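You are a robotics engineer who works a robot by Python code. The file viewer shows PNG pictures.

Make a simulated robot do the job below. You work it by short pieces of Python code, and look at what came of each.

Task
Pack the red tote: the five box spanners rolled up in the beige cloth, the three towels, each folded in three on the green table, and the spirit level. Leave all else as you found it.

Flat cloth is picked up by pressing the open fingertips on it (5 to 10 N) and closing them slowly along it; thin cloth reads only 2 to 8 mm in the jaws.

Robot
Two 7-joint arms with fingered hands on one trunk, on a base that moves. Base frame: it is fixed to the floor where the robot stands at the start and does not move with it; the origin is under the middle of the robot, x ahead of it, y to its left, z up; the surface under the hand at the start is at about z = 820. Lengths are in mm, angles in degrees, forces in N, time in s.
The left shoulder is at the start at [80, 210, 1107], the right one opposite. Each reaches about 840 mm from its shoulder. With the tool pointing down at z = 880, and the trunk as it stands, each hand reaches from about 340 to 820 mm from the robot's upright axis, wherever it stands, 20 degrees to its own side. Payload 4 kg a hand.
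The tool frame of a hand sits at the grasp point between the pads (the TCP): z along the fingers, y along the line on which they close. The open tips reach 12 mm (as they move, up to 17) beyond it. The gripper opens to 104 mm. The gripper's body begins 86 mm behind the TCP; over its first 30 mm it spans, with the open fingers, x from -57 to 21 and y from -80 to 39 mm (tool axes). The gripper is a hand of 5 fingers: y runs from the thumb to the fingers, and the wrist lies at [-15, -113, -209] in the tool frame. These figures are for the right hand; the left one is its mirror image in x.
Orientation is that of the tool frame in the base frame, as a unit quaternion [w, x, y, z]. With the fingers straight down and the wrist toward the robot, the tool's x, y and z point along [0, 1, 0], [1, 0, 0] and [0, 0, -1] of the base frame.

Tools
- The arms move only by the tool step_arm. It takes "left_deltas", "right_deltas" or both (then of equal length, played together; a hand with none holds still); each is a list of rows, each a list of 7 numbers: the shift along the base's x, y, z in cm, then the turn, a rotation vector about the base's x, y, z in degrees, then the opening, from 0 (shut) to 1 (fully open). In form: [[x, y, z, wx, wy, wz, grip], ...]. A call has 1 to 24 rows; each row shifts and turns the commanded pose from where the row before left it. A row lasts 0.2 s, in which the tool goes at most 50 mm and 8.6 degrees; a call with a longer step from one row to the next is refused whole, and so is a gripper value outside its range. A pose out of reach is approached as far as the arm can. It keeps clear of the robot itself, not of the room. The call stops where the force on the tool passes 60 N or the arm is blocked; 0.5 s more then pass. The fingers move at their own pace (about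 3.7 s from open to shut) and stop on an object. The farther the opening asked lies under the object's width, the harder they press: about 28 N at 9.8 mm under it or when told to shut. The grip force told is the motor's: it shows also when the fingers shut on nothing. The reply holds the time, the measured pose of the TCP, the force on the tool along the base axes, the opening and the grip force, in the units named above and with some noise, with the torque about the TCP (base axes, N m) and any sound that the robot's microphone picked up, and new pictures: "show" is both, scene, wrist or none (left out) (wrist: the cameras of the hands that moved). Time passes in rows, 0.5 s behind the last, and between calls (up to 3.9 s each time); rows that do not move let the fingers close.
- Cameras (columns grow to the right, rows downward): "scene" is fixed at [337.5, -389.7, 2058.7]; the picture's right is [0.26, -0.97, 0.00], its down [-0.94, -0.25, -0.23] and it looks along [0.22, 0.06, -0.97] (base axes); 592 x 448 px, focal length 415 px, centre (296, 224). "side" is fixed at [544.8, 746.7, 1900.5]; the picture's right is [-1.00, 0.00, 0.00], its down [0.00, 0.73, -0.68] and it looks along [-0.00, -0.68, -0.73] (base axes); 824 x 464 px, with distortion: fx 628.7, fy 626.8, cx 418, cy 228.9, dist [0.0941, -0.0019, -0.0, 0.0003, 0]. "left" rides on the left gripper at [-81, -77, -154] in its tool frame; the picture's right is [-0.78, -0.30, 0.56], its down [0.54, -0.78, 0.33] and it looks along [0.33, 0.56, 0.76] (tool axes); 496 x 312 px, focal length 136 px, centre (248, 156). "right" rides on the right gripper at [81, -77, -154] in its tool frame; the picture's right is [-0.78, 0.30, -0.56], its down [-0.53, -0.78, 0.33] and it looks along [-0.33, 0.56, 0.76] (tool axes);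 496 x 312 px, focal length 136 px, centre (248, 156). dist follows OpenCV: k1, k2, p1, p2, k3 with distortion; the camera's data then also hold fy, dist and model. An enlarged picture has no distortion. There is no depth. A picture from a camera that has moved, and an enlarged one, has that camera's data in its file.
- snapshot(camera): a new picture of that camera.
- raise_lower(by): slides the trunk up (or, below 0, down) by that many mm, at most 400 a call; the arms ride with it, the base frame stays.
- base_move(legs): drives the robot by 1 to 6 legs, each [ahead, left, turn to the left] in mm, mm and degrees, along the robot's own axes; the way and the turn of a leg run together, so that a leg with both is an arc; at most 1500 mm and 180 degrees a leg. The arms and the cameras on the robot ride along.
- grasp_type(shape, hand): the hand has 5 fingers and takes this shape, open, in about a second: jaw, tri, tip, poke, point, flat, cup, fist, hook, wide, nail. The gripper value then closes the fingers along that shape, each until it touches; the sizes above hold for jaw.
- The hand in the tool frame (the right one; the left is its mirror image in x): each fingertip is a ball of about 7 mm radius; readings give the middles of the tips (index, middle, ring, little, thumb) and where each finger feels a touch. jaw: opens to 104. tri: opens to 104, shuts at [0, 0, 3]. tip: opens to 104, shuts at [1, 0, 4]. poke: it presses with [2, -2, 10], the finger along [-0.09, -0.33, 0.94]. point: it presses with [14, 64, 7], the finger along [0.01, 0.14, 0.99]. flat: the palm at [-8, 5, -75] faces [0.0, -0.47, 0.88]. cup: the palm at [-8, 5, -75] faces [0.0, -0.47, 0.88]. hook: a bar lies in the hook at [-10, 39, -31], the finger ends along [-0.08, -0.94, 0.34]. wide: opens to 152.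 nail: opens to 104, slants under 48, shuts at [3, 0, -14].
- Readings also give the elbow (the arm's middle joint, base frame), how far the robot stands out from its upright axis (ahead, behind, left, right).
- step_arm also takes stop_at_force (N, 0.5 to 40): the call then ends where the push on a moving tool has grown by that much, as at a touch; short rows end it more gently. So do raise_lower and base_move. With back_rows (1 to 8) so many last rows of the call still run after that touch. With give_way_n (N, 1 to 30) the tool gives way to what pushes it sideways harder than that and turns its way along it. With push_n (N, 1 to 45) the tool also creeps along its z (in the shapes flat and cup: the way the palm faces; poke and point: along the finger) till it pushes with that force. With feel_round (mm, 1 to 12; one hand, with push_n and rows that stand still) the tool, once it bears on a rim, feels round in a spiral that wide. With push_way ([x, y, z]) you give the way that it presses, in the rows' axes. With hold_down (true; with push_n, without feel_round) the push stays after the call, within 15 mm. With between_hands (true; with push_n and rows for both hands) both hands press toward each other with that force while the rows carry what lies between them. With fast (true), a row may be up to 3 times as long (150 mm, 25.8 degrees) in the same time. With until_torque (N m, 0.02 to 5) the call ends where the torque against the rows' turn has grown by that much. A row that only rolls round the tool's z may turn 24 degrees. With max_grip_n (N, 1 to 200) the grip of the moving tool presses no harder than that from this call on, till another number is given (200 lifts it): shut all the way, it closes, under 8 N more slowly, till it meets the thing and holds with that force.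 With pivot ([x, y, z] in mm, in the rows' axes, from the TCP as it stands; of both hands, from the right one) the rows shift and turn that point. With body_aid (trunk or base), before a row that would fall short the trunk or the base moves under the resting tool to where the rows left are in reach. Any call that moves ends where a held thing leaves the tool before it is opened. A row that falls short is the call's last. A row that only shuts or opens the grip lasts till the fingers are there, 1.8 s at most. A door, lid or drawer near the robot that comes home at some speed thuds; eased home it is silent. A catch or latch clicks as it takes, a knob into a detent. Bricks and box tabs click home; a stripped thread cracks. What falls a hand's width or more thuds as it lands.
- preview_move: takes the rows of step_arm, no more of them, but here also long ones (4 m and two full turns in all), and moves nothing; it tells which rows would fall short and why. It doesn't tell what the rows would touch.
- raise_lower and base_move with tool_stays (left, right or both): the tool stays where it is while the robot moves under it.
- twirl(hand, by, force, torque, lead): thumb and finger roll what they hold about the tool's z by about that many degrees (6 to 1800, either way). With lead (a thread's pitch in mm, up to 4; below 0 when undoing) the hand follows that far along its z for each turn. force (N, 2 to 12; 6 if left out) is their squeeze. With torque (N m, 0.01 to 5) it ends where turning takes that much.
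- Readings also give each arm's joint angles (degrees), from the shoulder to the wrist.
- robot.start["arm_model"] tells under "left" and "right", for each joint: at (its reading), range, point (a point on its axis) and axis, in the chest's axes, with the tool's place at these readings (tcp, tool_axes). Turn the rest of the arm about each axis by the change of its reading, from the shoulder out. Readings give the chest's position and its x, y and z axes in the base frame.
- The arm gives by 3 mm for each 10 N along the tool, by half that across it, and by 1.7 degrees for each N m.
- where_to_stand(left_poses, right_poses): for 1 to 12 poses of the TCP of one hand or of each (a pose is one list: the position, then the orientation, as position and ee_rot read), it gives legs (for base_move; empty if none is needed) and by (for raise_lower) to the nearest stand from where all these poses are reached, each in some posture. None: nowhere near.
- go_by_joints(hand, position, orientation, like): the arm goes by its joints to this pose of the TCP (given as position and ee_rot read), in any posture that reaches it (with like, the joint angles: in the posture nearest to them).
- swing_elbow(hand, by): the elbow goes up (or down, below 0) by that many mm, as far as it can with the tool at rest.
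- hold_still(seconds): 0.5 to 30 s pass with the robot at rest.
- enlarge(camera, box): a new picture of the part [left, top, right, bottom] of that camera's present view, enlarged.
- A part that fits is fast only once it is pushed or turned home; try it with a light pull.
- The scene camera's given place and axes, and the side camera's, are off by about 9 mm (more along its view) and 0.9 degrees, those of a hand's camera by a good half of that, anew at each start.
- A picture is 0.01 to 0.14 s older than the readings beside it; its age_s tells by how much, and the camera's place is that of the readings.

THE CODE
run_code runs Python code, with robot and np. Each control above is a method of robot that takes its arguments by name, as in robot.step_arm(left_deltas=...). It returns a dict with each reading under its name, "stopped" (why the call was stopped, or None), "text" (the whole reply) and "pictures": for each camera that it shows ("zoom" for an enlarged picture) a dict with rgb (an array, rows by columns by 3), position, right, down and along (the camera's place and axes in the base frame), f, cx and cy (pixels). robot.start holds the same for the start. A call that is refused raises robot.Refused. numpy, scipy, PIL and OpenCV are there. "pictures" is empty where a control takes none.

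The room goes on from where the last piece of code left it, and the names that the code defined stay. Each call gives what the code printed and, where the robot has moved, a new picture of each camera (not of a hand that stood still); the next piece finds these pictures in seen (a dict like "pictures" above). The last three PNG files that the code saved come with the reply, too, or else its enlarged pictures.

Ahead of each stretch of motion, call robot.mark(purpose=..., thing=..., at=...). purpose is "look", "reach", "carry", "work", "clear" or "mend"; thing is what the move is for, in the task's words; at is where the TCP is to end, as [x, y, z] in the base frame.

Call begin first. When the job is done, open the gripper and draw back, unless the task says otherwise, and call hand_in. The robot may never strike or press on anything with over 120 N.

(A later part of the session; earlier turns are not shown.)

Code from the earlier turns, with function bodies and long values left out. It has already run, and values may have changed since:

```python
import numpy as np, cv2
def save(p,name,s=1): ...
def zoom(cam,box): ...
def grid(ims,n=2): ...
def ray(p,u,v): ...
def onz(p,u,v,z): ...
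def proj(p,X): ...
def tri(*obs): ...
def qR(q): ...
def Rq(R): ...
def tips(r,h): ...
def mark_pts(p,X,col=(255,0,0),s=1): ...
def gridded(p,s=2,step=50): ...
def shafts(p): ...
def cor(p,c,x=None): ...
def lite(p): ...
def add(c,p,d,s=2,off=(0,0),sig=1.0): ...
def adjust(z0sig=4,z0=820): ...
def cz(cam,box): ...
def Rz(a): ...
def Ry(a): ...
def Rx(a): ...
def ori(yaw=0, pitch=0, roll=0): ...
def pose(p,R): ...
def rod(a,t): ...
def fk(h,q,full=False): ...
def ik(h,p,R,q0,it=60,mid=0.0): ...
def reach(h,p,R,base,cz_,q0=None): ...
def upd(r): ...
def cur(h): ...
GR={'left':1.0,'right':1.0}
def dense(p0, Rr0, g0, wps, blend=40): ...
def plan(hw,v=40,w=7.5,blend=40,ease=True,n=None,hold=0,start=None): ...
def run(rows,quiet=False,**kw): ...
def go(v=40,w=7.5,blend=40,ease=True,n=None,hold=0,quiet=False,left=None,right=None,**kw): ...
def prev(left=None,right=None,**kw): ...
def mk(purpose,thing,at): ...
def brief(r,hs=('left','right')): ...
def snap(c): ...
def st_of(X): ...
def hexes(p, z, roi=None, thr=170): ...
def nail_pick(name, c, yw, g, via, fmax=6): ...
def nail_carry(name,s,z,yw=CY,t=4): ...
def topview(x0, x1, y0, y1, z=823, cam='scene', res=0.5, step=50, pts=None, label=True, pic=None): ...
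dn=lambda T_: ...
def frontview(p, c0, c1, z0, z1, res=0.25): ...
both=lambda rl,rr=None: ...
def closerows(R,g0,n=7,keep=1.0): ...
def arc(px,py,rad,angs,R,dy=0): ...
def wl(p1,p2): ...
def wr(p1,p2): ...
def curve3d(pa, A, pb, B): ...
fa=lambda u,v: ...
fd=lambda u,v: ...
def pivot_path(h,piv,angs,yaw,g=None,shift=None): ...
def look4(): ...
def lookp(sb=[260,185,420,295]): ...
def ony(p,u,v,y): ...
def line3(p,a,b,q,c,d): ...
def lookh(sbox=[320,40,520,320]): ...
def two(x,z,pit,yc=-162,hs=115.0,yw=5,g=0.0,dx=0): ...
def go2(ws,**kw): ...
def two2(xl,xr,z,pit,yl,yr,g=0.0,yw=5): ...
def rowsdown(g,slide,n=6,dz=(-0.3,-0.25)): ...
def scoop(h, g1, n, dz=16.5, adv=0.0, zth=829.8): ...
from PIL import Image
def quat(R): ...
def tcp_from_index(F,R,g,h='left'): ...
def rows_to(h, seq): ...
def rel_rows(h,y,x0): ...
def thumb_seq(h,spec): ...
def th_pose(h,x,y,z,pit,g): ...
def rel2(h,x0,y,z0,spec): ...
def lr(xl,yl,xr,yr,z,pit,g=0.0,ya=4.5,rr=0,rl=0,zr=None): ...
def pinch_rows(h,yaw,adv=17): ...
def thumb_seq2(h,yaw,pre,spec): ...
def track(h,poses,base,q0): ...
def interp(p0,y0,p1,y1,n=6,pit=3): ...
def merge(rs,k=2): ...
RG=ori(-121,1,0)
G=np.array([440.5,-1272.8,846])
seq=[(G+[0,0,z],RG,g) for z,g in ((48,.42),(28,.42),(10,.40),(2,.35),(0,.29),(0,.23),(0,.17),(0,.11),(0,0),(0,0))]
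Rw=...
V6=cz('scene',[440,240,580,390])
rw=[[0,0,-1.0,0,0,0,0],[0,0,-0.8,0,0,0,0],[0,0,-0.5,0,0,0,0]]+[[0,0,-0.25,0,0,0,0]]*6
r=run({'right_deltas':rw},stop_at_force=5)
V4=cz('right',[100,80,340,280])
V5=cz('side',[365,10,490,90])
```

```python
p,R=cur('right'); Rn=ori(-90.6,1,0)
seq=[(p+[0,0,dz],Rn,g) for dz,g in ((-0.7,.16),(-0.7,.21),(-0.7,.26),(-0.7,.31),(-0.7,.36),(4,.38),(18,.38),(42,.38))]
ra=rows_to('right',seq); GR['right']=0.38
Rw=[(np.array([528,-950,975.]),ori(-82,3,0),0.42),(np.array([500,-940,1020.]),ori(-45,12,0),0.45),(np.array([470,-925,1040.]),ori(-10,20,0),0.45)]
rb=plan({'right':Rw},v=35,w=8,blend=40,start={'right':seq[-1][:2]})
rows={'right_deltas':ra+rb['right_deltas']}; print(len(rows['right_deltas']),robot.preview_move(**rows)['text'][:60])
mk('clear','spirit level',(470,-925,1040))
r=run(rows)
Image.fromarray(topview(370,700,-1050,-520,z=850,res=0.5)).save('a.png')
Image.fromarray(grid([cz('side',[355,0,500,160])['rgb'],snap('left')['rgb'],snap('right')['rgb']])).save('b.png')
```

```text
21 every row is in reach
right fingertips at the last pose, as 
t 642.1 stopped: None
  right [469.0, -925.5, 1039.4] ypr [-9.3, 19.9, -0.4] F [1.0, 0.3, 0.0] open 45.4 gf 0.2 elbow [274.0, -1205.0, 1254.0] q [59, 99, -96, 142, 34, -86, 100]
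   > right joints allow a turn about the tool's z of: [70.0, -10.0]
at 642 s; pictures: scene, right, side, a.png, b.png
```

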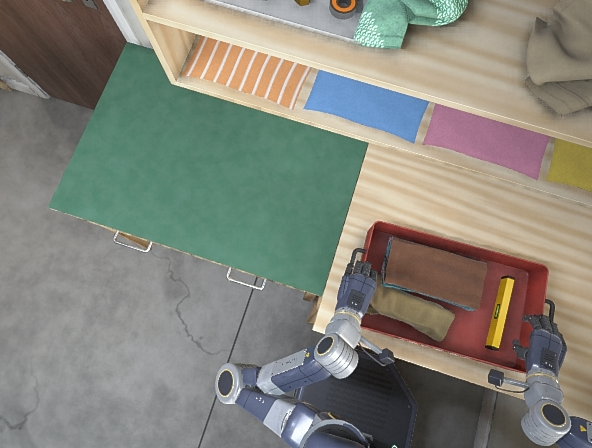

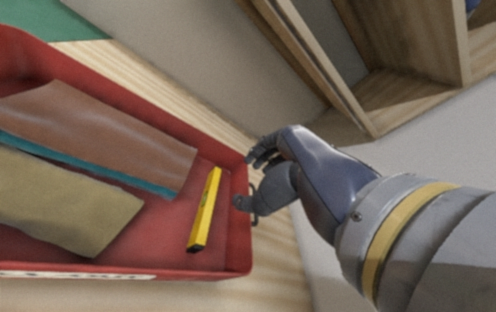

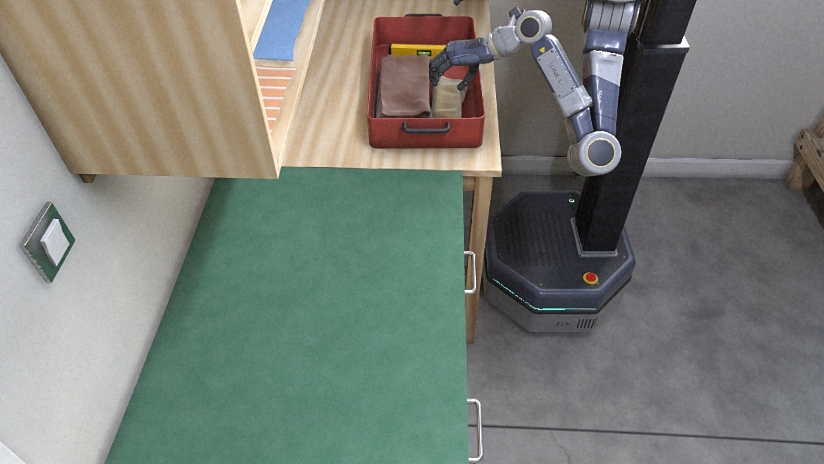

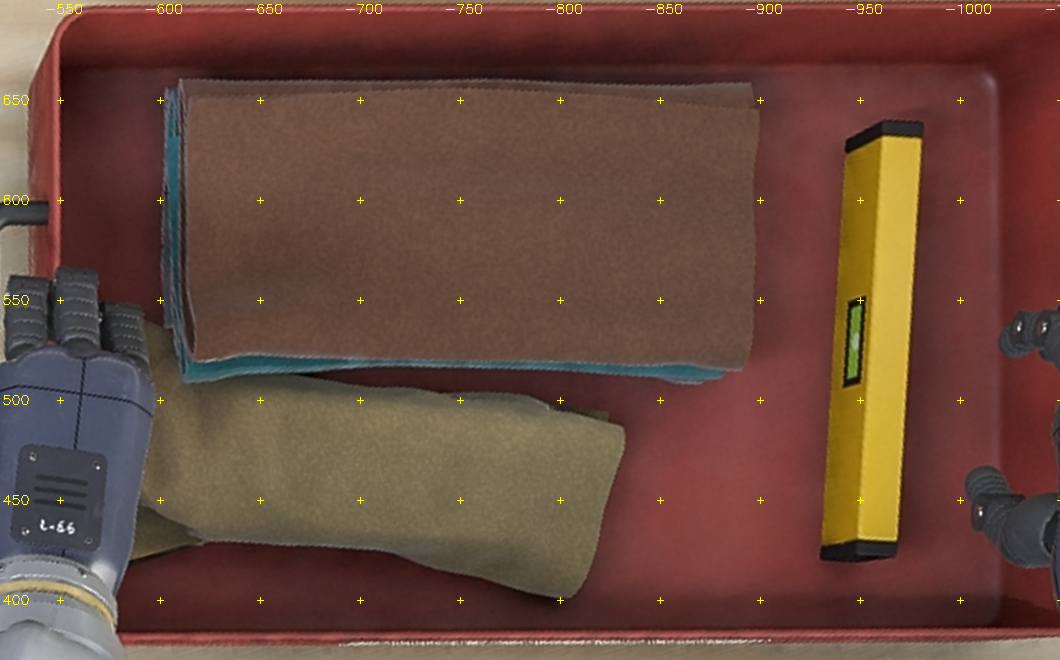

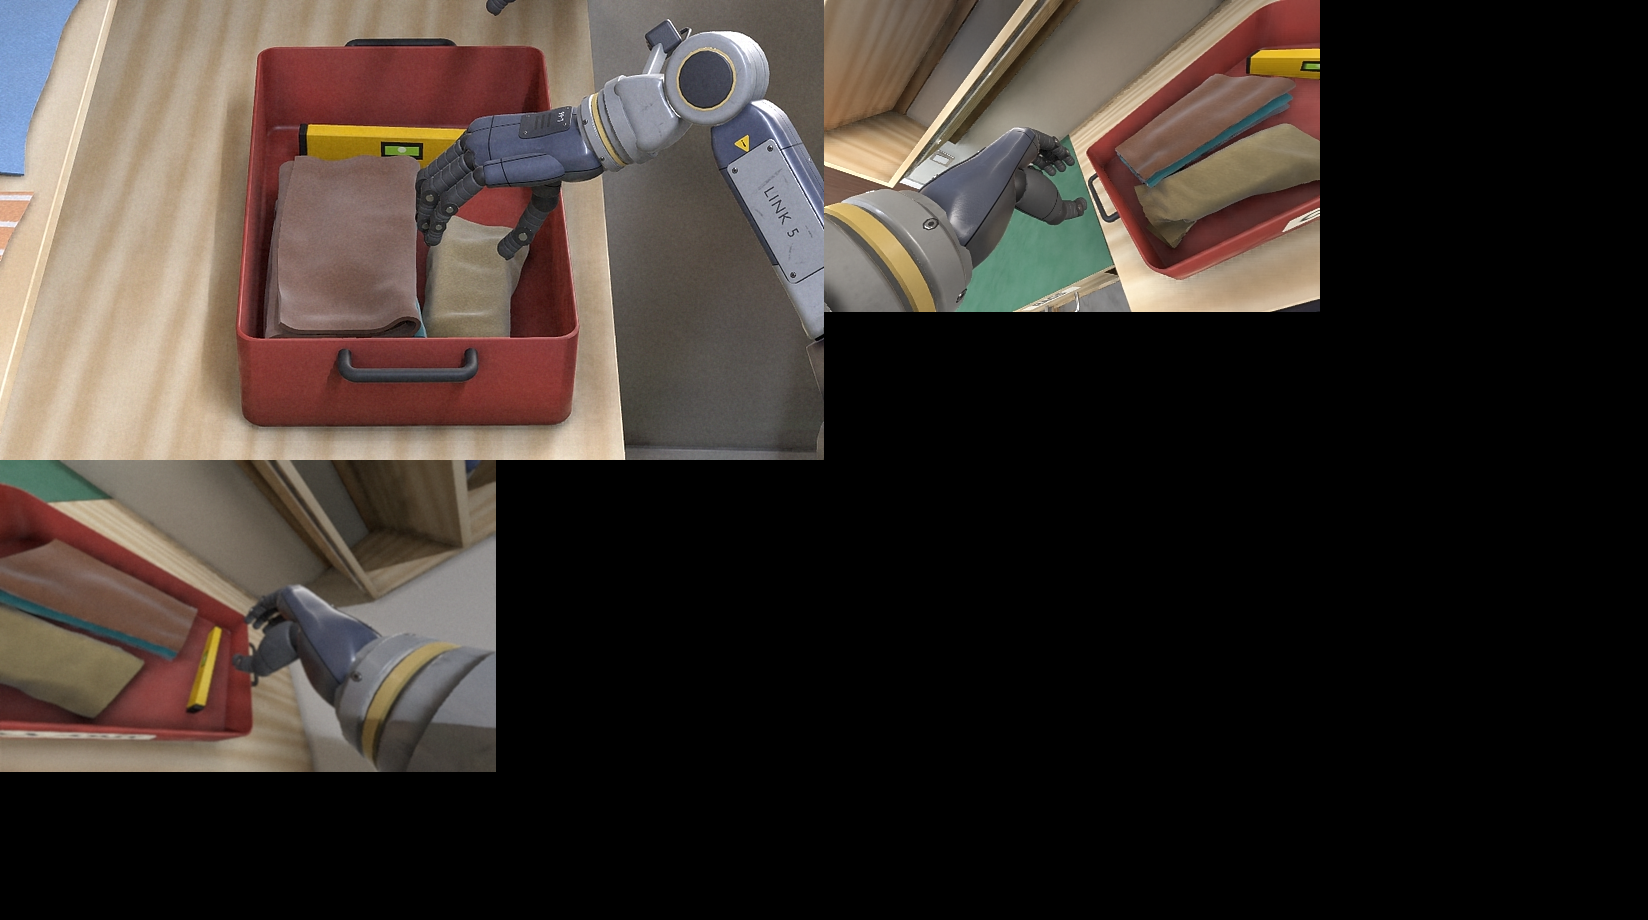

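```python
s0=robot.start['pictures']
S=snap('scene'); D=snap('side')
Image.fromarray(grid([s0['scene']['rgb'],S['rgb'],s0['side']['rgb'],D['rgb']])).save('a.png')
Image.fromarray(grid([cv2.resize(cz('left',[290,60,496,260])['rgb'],None,fx=2,fy=2),cv2.resize(cz('right',[0,70,260,280])['rgb'],None,fx=2,fy=2)],1)).save('b.png')
```

```text
at 642 s; pictures: a.png, b.png
```

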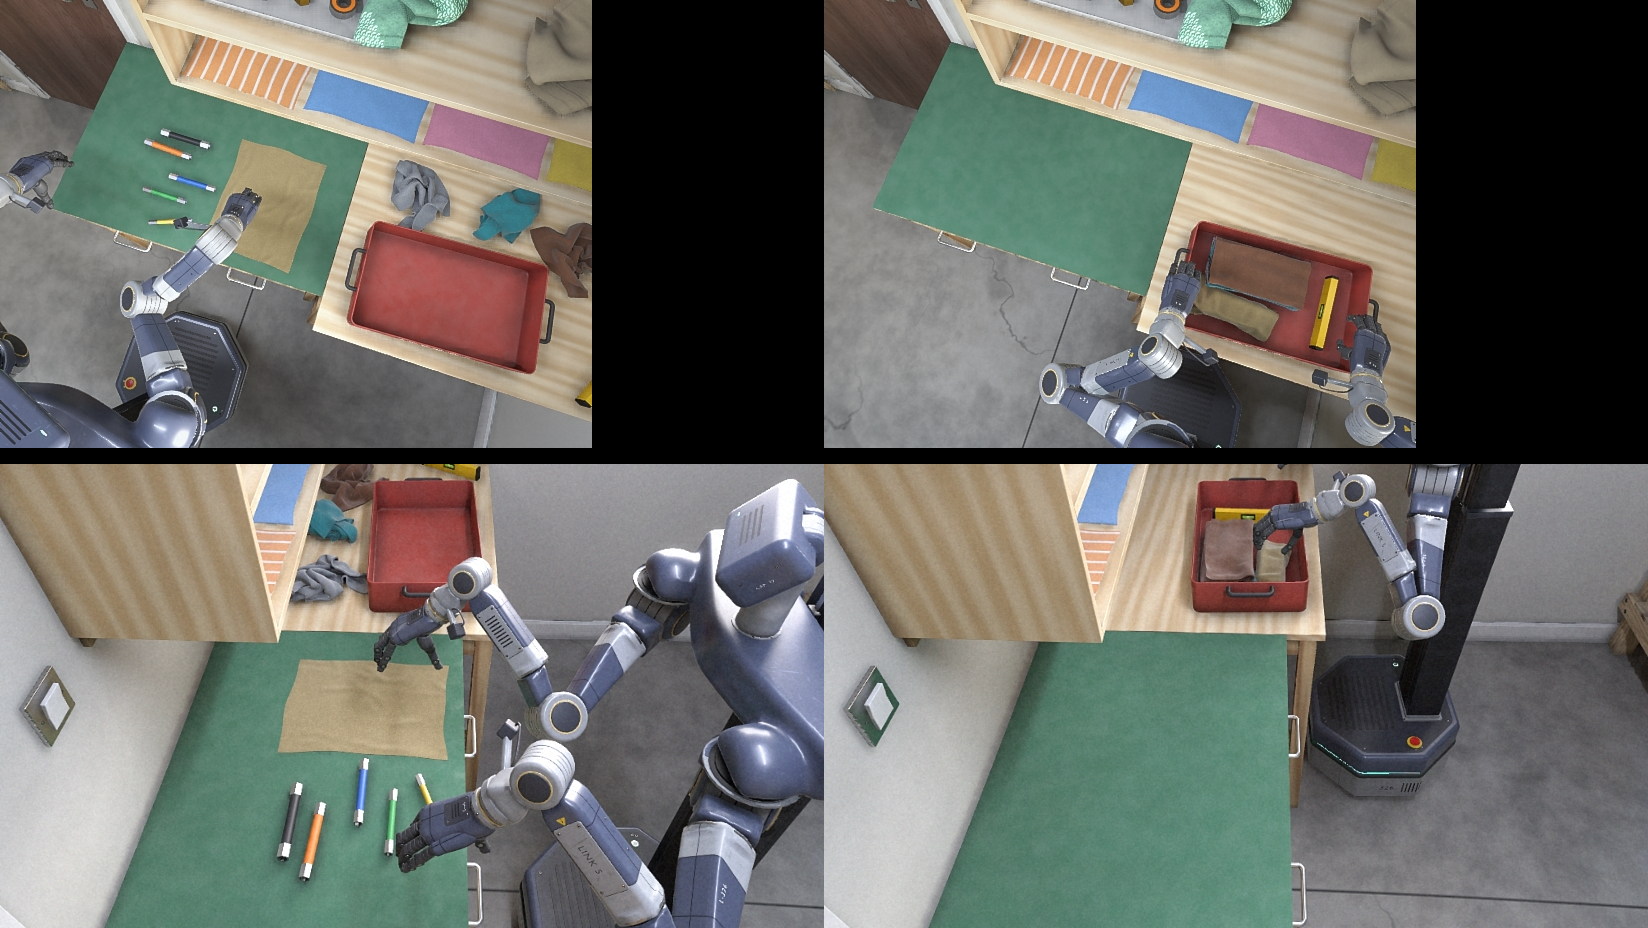

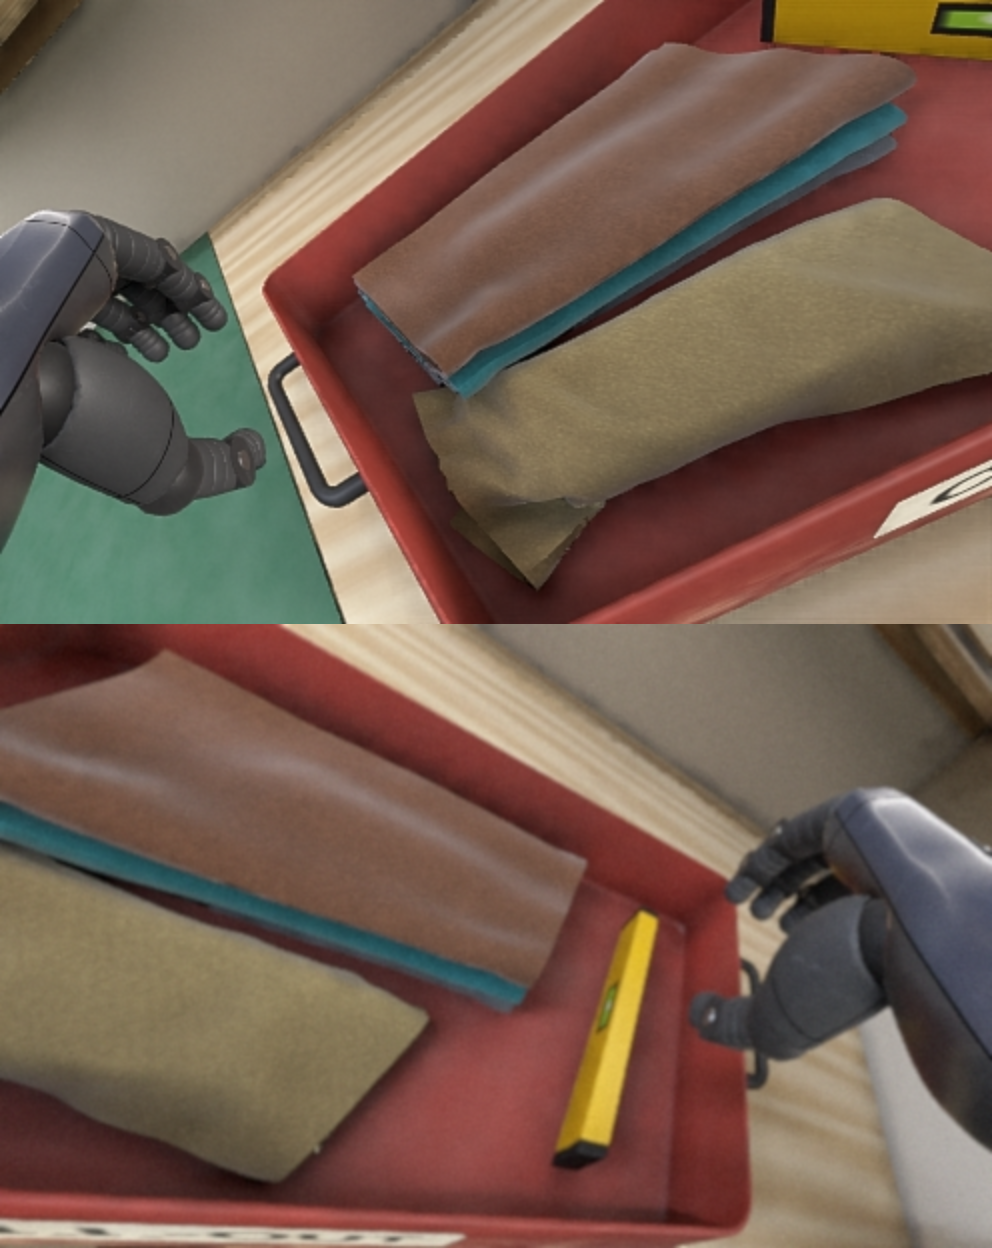

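Request:
hand_in()

```text
Handed in.
```

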